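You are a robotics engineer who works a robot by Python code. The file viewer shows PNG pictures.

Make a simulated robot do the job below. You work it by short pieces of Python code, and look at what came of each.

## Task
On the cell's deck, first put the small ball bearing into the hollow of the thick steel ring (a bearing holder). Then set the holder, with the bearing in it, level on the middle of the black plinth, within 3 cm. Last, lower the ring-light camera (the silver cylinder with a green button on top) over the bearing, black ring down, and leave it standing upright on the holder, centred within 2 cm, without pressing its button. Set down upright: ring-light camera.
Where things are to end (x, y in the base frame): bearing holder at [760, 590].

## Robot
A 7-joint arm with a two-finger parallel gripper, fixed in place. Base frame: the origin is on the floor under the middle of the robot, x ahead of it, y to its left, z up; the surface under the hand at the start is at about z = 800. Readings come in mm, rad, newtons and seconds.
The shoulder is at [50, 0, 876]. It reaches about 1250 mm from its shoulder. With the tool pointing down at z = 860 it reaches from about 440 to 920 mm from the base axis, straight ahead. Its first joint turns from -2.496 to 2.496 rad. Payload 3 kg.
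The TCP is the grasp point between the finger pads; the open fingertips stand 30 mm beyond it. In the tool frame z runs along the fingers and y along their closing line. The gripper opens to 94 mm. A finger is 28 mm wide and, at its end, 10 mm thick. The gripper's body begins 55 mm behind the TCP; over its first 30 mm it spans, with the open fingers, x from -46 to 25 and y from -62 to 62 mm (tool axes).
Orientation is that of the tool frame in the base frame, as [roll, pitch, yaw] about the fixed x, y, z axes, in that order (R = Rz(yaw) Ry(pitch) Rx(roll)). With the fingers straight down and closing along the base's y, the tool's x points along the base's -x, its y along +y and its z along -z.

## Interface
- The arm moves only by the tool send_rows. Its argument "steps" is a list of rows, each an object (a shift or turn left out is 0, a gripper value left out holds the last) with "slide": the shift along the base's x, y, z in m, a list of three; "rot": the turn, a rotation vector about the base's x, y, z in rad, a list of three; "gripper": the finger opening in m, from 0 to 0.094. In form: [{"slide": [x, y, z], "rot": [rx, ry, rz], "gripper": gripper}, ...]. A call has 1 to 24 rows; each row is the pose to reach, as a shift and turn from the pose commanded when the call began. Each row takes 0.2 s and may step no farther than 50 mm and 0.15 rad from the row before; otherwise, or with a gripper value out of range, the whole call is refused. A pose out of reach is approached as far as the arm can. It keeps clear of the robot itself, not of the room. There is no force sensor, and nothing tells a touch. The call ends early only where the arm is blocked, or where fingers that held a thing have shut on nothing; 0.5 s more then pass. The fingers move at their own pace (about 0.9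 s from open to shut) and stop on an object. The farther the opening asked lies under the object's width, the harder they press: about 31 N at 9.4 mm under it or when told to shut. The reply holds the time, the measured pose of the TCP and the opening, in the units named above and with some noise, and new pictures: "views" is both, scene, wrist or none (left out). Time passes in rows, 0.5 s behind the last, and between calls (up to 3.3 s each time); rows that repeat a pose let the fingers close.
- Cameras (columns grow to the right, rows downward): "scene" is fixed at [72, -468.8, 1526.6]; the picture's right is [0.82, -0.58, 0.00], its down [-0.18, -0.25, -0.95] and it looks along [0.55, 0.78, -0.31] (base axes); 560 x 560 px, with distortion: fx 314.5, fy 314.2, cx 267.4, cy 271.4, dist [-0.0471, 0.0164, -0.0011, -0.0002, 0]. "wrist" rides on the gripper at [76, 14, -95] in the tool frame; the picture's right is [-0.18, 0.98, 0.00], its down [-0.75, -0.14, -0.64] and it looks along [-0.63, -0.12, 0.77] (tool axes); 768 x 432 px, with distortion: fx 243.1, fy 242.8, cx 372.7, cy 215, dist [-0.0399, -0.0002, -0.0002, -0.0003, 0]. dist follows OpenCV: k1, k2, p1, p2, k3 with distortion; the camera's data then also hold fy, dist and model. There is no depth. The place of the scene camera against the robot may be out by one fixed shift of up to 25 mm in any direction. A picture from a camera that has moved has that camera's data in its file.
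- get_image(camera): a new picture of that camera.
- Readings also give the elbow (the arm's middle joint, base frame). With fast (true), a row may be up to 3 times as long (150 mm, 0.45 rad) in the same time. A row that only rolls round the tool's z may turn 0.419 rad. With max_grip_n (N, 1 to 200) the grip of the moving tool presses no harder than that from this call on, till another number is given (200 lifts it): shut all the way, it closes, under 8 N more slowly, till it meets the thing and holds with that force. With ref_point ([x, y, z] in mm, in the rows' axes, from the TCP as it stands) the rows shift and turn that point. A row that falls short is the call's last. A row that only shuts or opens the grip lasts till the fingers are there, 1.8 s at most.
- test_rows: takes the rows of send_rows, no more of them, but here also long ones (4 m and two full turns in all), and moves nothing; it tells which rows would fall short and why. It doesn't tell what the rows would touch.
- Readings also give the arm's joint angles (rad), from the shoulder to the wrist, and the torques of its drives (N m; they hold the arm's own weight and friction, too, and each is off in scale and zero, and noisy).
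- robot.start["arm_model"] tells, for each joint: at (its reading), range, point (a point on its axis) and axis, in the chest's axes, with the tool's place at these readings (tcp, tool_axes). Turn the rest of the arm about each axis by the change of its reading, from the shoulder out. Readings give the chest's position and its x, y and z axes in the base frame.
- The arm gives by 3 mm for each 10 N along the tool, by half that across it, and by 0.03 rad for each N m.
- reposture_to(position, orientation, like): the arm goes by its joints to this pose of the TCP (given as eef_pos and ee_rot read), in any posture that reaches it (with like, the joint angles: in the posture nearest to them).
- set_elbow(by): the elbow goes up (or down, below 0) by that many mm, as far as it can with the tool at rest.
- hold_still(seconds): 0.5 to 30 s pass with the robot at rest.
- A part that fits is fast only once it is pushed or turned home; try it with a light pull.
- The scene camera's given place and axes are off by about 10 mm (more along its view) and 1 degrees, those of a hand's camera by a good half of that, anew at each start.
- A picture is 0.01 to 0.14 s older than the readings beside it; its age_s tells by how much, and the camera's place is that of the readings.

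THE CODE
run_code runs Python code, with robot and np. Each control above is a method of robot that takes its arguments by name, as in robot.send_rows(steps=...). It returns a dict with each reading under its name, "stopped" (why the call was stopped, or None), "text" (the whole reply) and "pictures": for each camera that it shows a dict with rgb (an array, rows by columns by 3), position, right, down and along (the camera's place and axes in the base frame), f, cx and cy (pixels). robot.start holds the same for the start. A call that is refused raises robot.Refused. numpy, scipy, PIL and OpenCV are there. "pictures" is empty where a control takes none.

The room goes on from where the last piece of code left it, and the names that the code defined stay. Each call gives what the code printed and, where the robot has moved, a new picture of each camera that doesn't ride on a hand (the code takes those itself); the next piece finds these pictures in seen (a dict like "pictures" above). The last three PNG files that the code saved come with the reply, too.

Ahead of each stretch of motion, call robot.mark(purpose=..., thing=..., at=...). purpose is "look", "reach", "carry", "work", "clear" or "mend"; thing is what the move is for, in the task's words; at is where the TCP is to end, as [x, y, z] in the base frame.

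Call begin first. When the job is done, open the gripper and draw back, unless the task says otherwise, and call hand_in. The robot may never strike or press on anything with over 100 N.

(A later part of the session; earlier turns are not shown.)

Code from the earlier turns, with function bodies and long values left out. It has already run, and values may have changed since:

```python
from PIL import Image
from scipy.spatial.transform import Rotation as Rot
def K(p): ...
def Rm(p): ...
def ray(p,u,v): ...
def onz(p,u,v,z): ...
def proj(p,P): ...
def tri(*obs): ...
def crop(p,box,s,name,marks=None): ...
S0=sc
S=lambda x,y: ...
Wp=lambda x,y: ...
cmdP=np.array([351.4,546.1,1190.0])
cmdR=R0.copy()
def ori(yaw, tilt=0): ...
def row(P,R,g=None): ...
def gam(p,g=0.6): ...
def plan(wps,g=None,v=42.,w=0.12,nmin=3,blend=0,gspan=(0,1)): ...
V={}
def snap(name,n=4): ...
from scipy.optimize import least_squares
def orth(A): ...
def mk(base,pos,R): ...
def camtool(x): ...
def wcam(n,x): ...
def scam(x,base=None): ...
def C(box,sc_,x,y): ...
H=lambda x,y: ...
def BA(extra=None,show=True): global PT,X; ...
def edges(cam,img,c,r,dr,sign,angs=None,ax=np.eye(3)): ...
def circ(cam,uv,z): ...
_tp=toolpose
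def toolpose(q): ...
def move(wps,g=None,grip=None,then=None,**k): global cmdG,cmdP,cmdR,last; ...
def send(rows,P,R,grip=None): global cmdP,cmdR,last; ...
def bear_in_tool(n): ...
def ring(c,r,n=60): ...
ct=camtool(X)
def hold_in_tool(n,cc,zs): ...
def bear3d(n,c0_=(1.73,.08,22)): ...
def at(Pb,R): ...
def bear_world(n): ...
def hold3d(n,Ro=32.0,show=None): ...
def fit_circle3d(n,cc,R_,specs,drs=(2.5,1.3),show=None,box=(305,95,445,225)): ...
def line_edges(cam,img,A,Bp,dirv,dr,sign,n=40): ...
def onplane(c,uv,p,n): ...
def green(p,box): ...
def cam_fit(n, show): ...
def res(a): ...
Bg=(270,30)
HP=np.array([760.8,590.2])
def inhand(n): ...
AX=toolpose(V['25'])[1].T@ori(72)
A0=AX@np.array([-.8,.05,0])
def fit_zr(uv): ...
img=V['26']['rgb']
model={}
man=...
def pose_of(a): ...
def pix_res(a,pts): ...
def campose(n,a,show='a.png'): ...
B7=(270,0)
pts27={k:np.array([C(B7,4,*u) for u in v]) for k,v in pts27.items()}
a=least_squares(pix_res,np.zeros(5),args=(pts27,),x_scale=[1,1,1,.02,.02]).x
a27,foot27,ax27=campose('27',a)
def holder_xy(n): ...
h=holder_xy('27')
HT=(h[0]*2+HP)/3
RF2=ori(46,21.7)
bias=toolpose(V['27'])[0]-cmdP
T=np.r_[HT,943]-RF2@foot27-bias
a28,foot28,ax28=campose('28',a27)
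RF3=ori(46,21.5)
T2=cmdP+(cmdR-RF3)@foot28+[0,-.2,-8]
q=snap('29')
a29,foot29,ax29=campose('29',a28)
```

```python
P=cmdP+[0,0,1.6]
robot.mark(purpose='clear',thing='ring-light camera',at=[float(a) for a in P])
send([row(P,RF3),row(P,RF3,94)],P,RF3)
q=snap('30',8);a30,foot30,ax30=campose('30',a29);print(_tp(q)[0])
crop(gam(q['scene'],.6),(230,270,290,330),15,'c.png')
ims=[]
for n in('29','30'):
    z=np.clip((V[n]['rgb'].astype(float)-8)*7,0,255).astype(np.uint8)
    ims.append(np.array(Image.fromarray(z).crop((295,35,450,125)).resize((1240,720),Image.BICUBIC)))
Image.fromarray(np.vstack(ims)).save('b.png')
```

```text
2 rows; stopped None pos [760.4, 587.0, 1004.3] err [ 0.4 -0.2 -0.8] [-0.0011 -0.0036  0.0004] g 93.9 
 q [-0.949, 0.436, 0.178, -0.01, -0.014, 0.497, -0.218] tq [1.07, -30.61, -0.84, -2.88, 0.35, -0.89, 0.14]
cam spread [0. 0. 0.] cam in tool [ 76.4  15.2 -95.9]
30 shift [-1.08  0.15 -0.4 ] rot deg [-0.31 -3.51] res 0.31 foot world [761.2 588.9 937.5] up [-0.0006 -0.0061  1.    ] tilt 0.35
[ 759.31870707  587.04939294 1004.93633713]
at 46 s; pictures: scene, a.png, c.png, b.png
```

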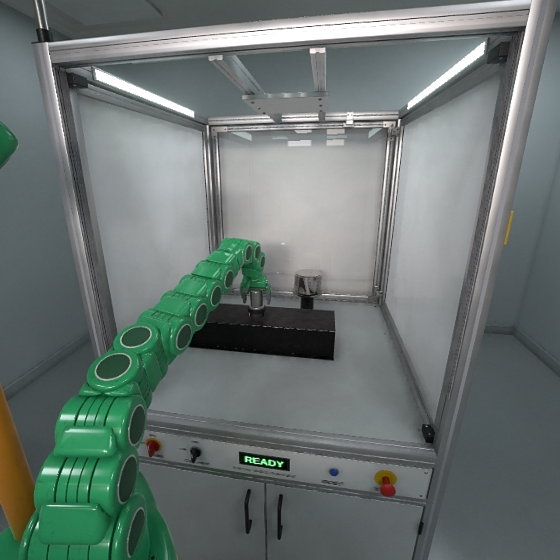

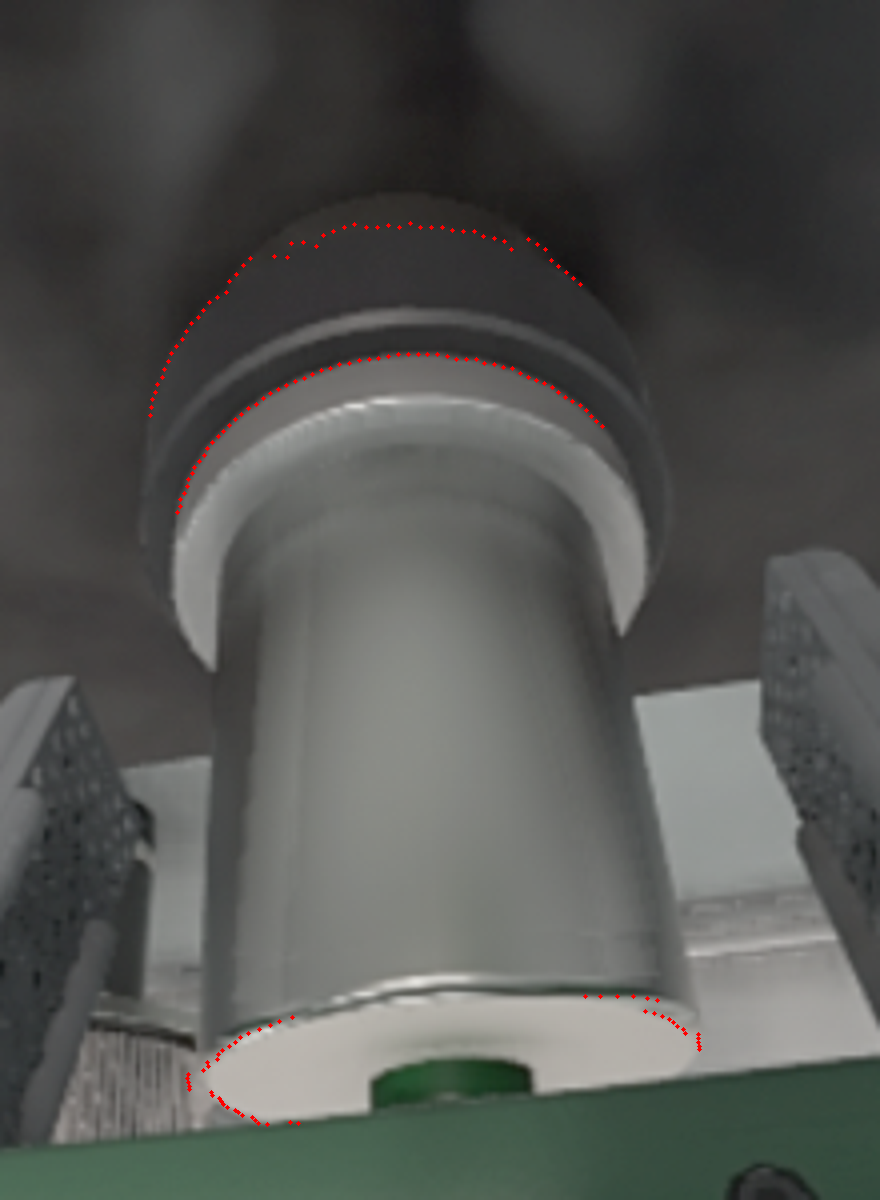

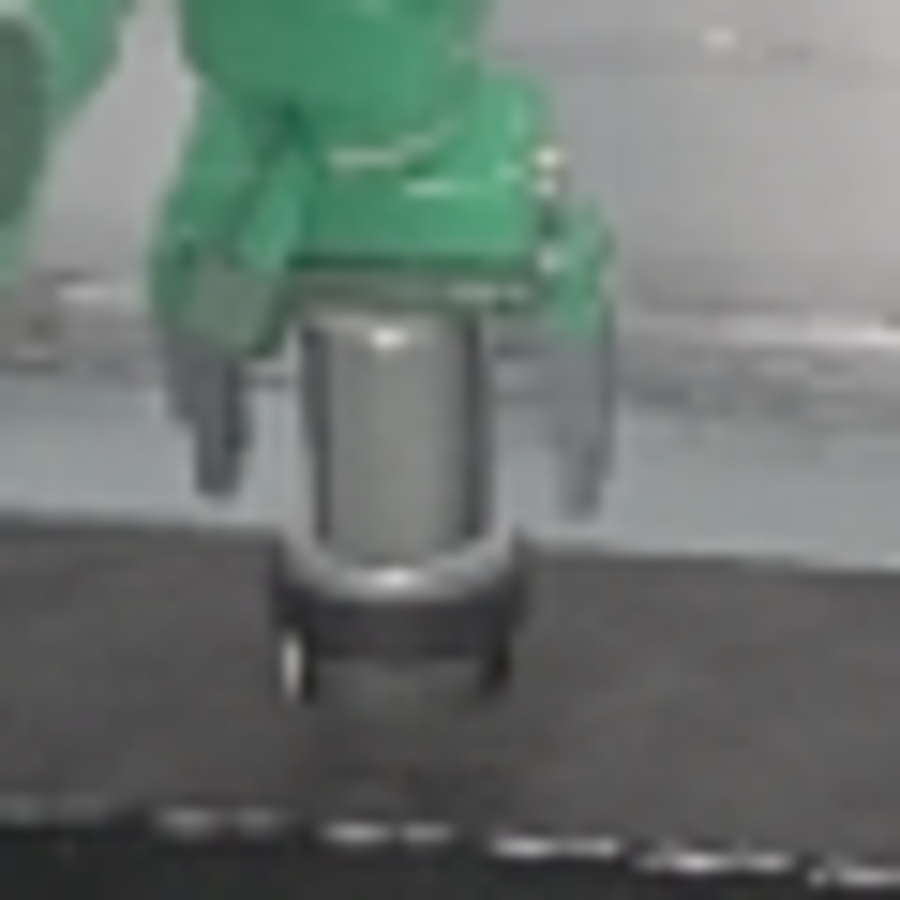

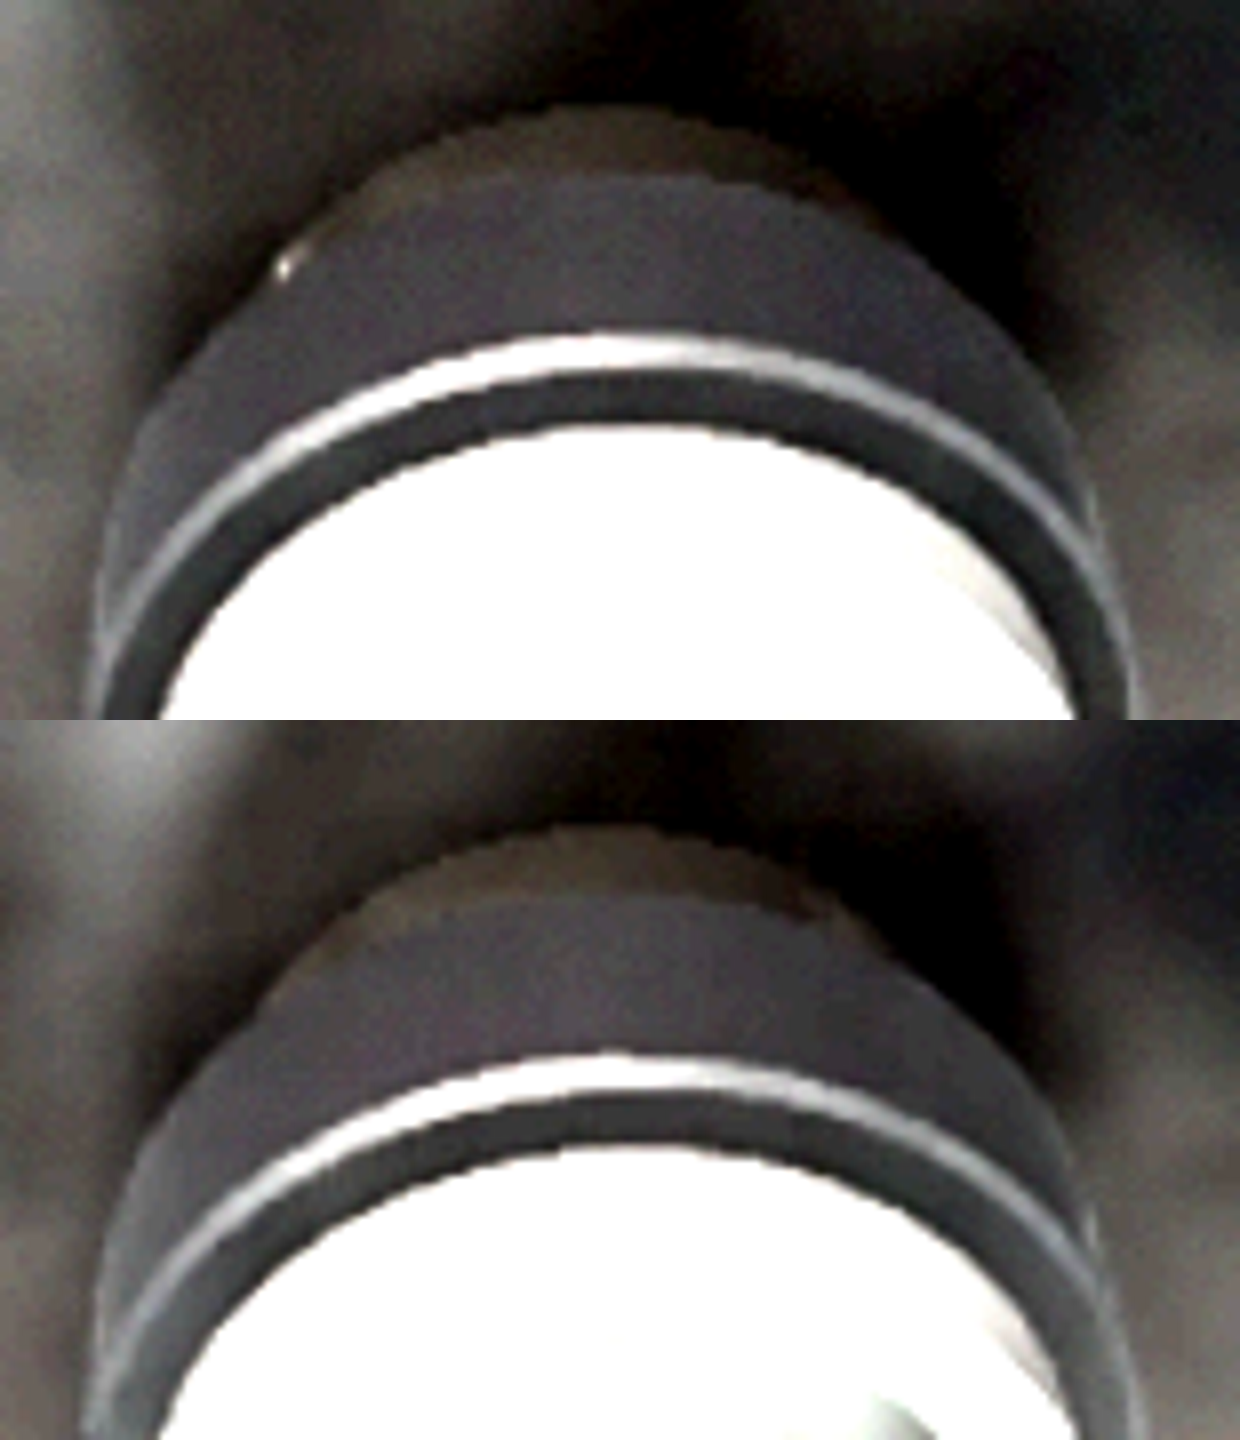

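```python
hd=np.array([np.cos(np.radians(46)),np.sin(np.radians(46)),0])
Pe=cmdP-190*hd+[0,0,50]
robot.mark(purpose='clear',thing='ring-light camera',at=[float(a) for a in Pe])
move([(cmdP-45*hd+[0,0,42],ori(46,23)),(Pe,ori(46,30))],blend=.8)
q=snap('31',8);c=wcam('31',X)
ms=np.r_[ring([*HT,920],32,24),ring([761.2,589.2,936+20.3],32.76,24),ring([761.2,589.2,936+95.6],25.9,24)]
crop(gam(q,.5),(320,160,420,280),9,'a.png',proj(c,ms))
crop(gam(q['scene'],.6),(230,270,290,330),15,'c.png')
```

```text
7 rows; stopped None pos [628.5, 449.7, 1055.4] err [ 0.5 -0.9  0.3] [ 0.0026 -0.008  -0.0036] g 93.9 
 q [-0.838, 0.162, 0.202, 0.374, -0.403, 0.208, 0.012] tq [0.39, -22.48, -3.35, -2.63, 0.17, -1.28, 0.08]
cam spread [0. 0. 0.] cam in tool [ 75.4  15.5 -94.6]
at 49 s; pictures: scene, w.png, a.png, c.png
```

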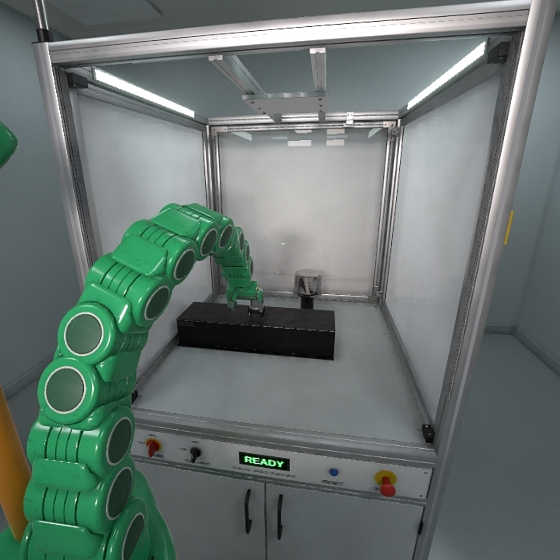

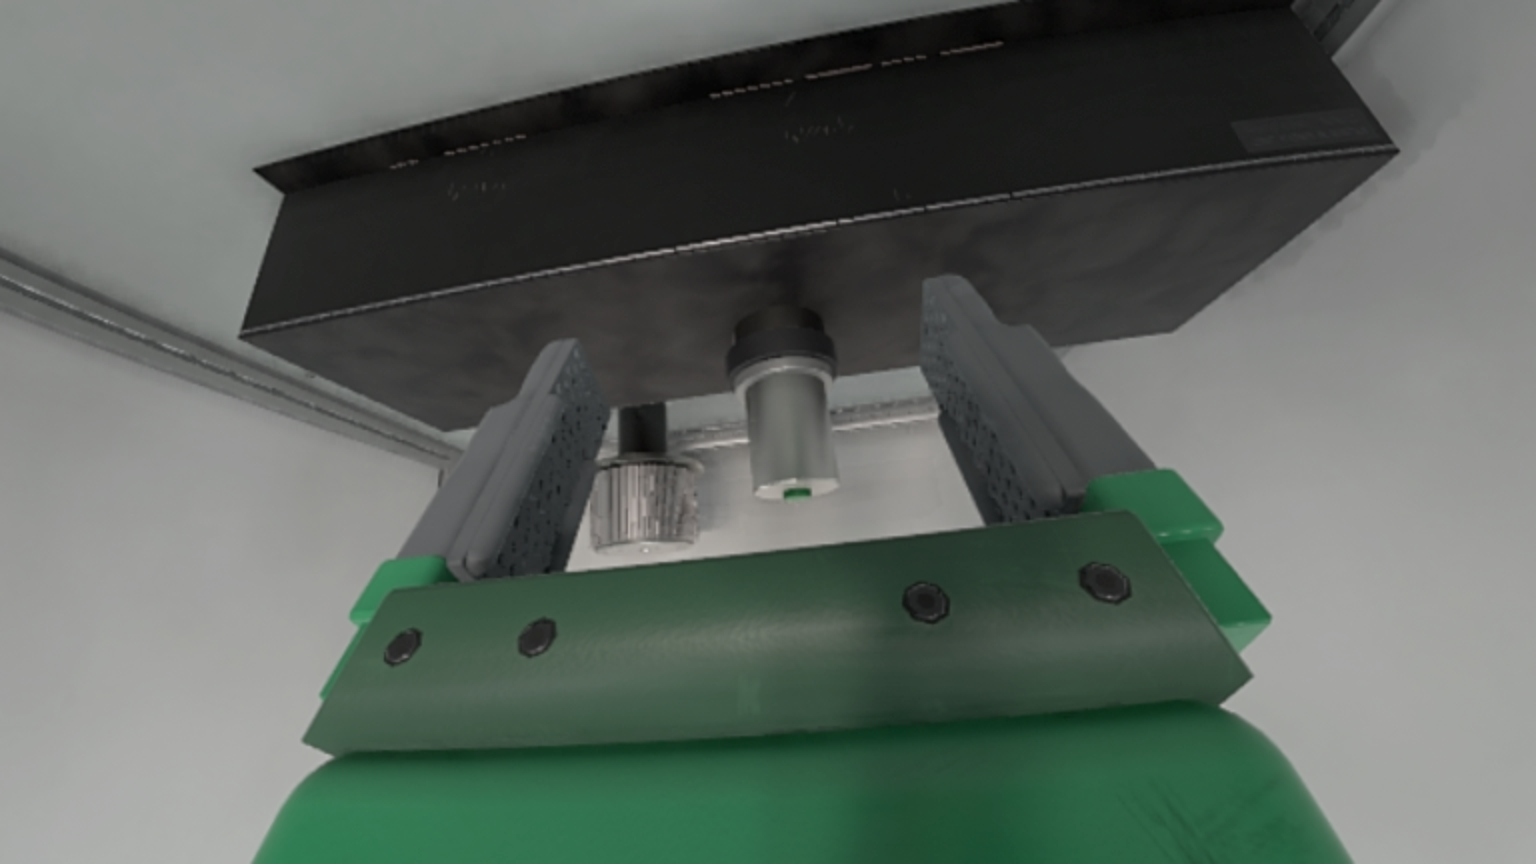

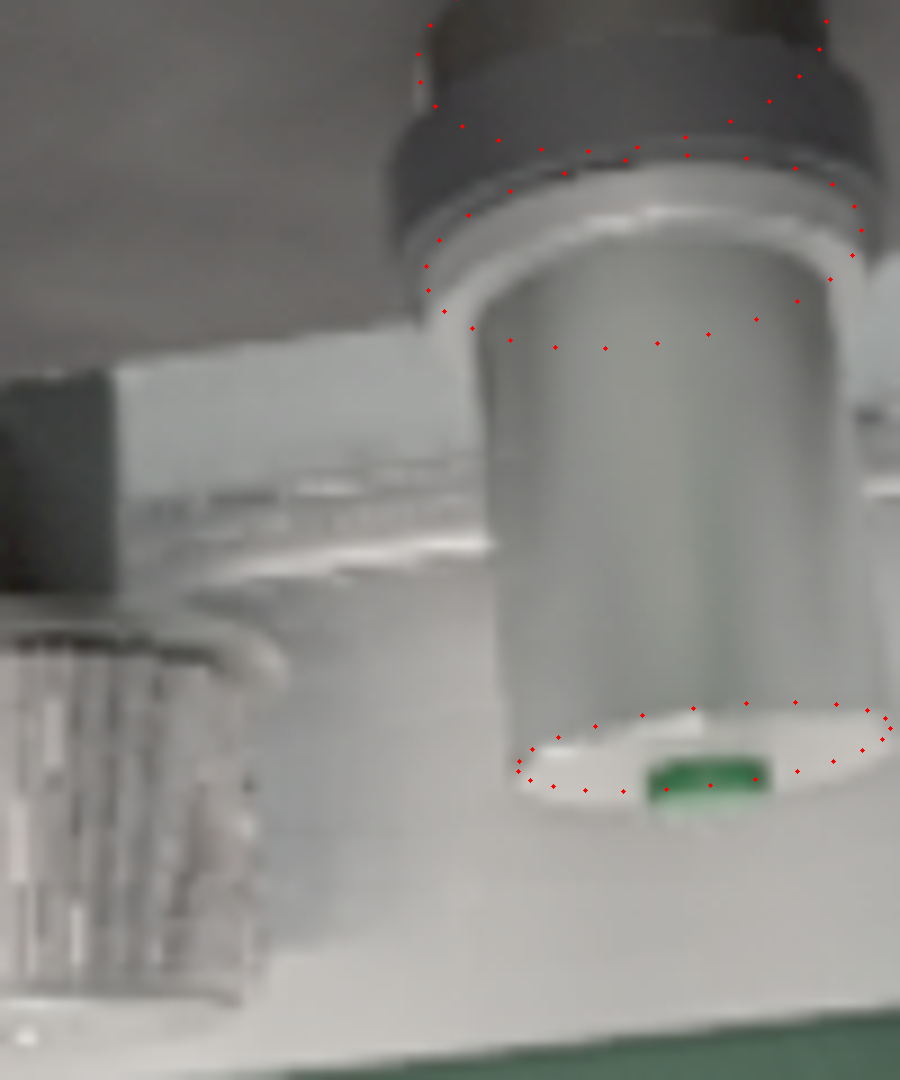

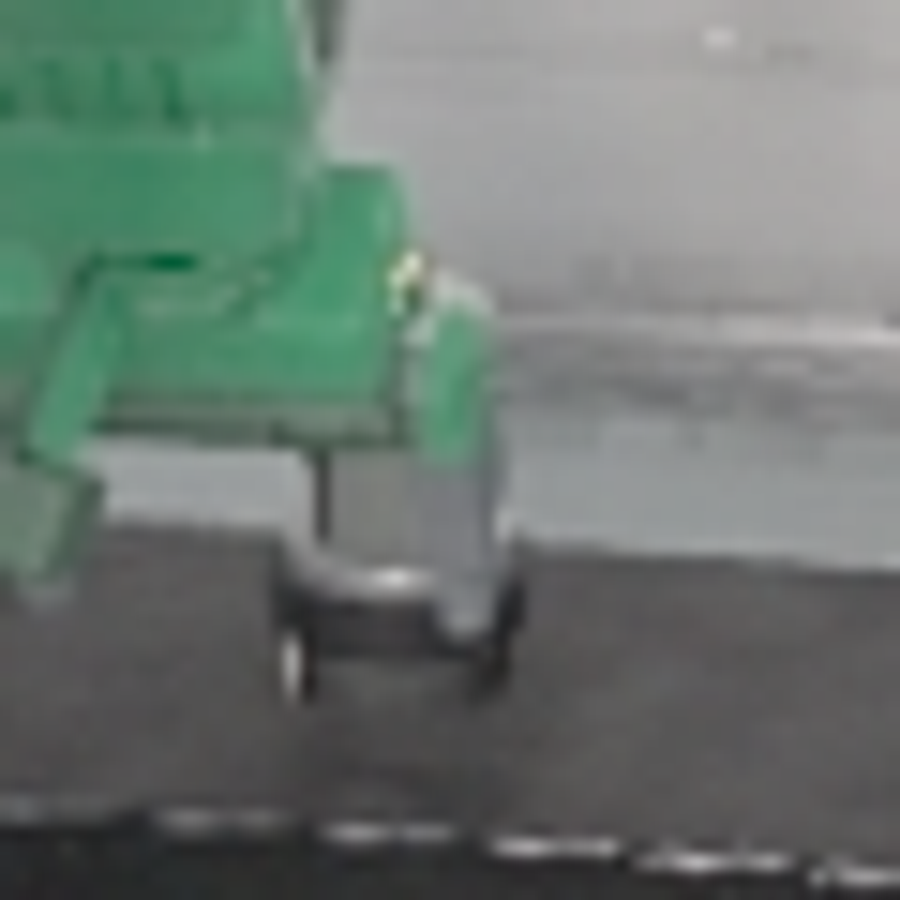

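```python
c=wcam('31',X)
cor=np.array([onz(c,*H(*uv),920) for uv in((238,337),(1399,151),(1172,331),(445,431))]);print('plinth middle',cor.mean(0).round(1))
D={}
for n in('30','31'):
    cn=wcam(n,X)
    D[n]=(cn,edges(cn,V[n]['rgb'],[*HT,920],32,3 if n=='30' else 5,-1,226+np.arange(-25,40,2)),edges(cn,V[n]['rgb'],[761.2,589.2,957.5],32.76,2 if n=='30' else 4,-1,226+np.arange(-55,56,2)))
def fitc(i,r,x0):
    f=lambda a:[np.linalg.norm(onz(D[n][0],*u,a[2])[:2]-a[:2])-r for n in D for u in D[n][i]]
    o=least_squares(f,x0,loss='soft_l1',f_scale=.3);return o.x,np.median(abs(o.fun))
hb=fitc(1,32,[*HT,920]);cf=fitc(2,32.76,[*HT,957]);print(hb,cf,'foot above plinth',cf[0][2]-20.3-hb[0][2])
crop(gam(V['31'],.45),(350,140,430,260),9,'a.png',np.r_[D['31'][1],D['31'][2]])
Image.fromarray(np.hstack([np.array(Image.fromarray(p['rgb']).crop((120,255,440,510)).resize((800,638),Image.LANCZOS)) for p in(S0,V['31']['scene'])])).save('b.png')
```

```text
plinth middle [760.4 586.8 920. ]
(array([761.02899262, 589.93516103, 920.45196882]), np.float64(0.16023012083523014)) (array([761.07578961, 588.91304409, 957.85712676]), np.float64(0.16410328573017452)) foot above plinth 17.105157938325647
at 49 s; pictures: a.png, b.png
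```

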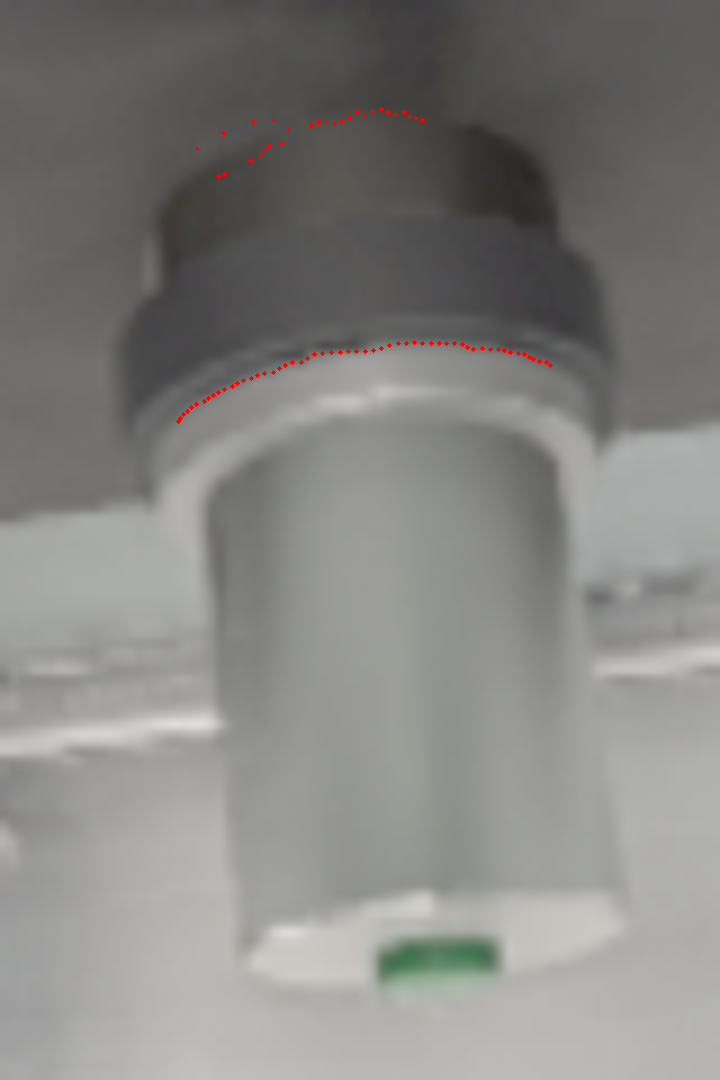

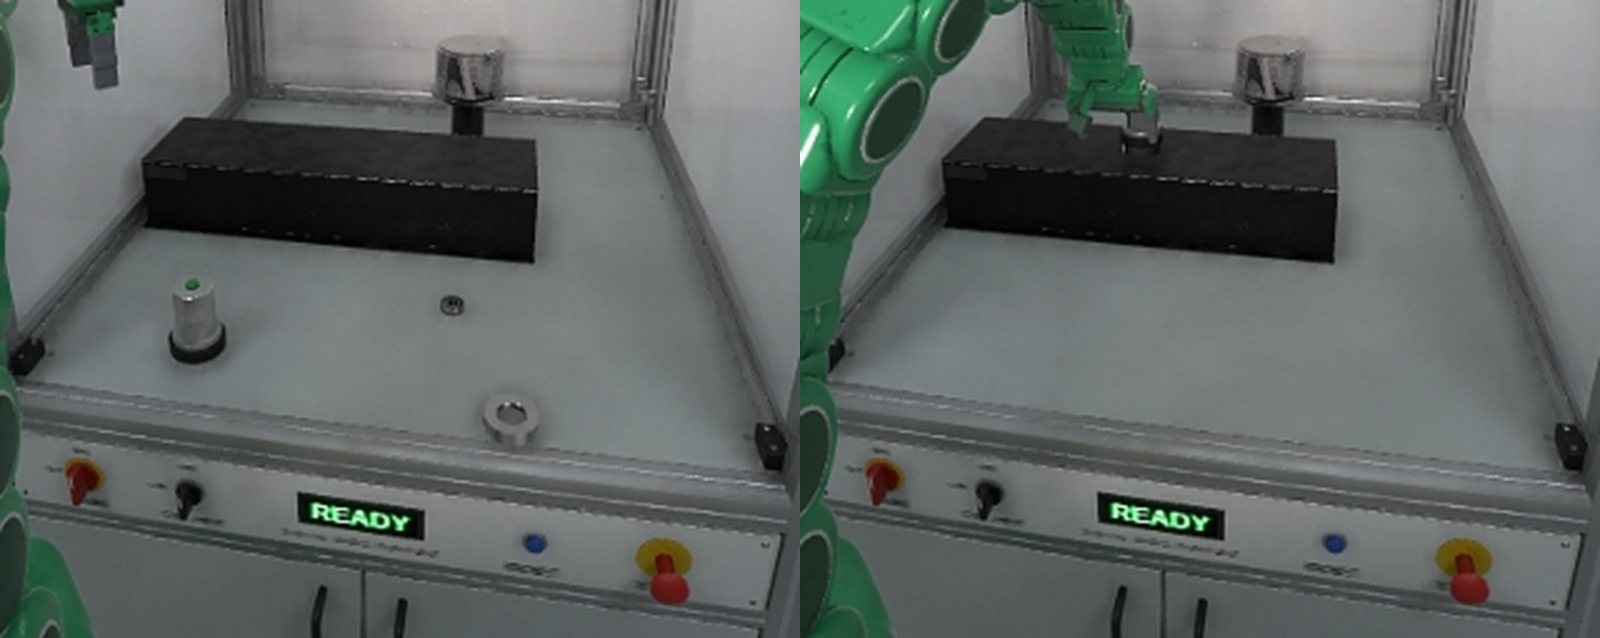

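Request:
hand_in()

```text
Handed in.
```

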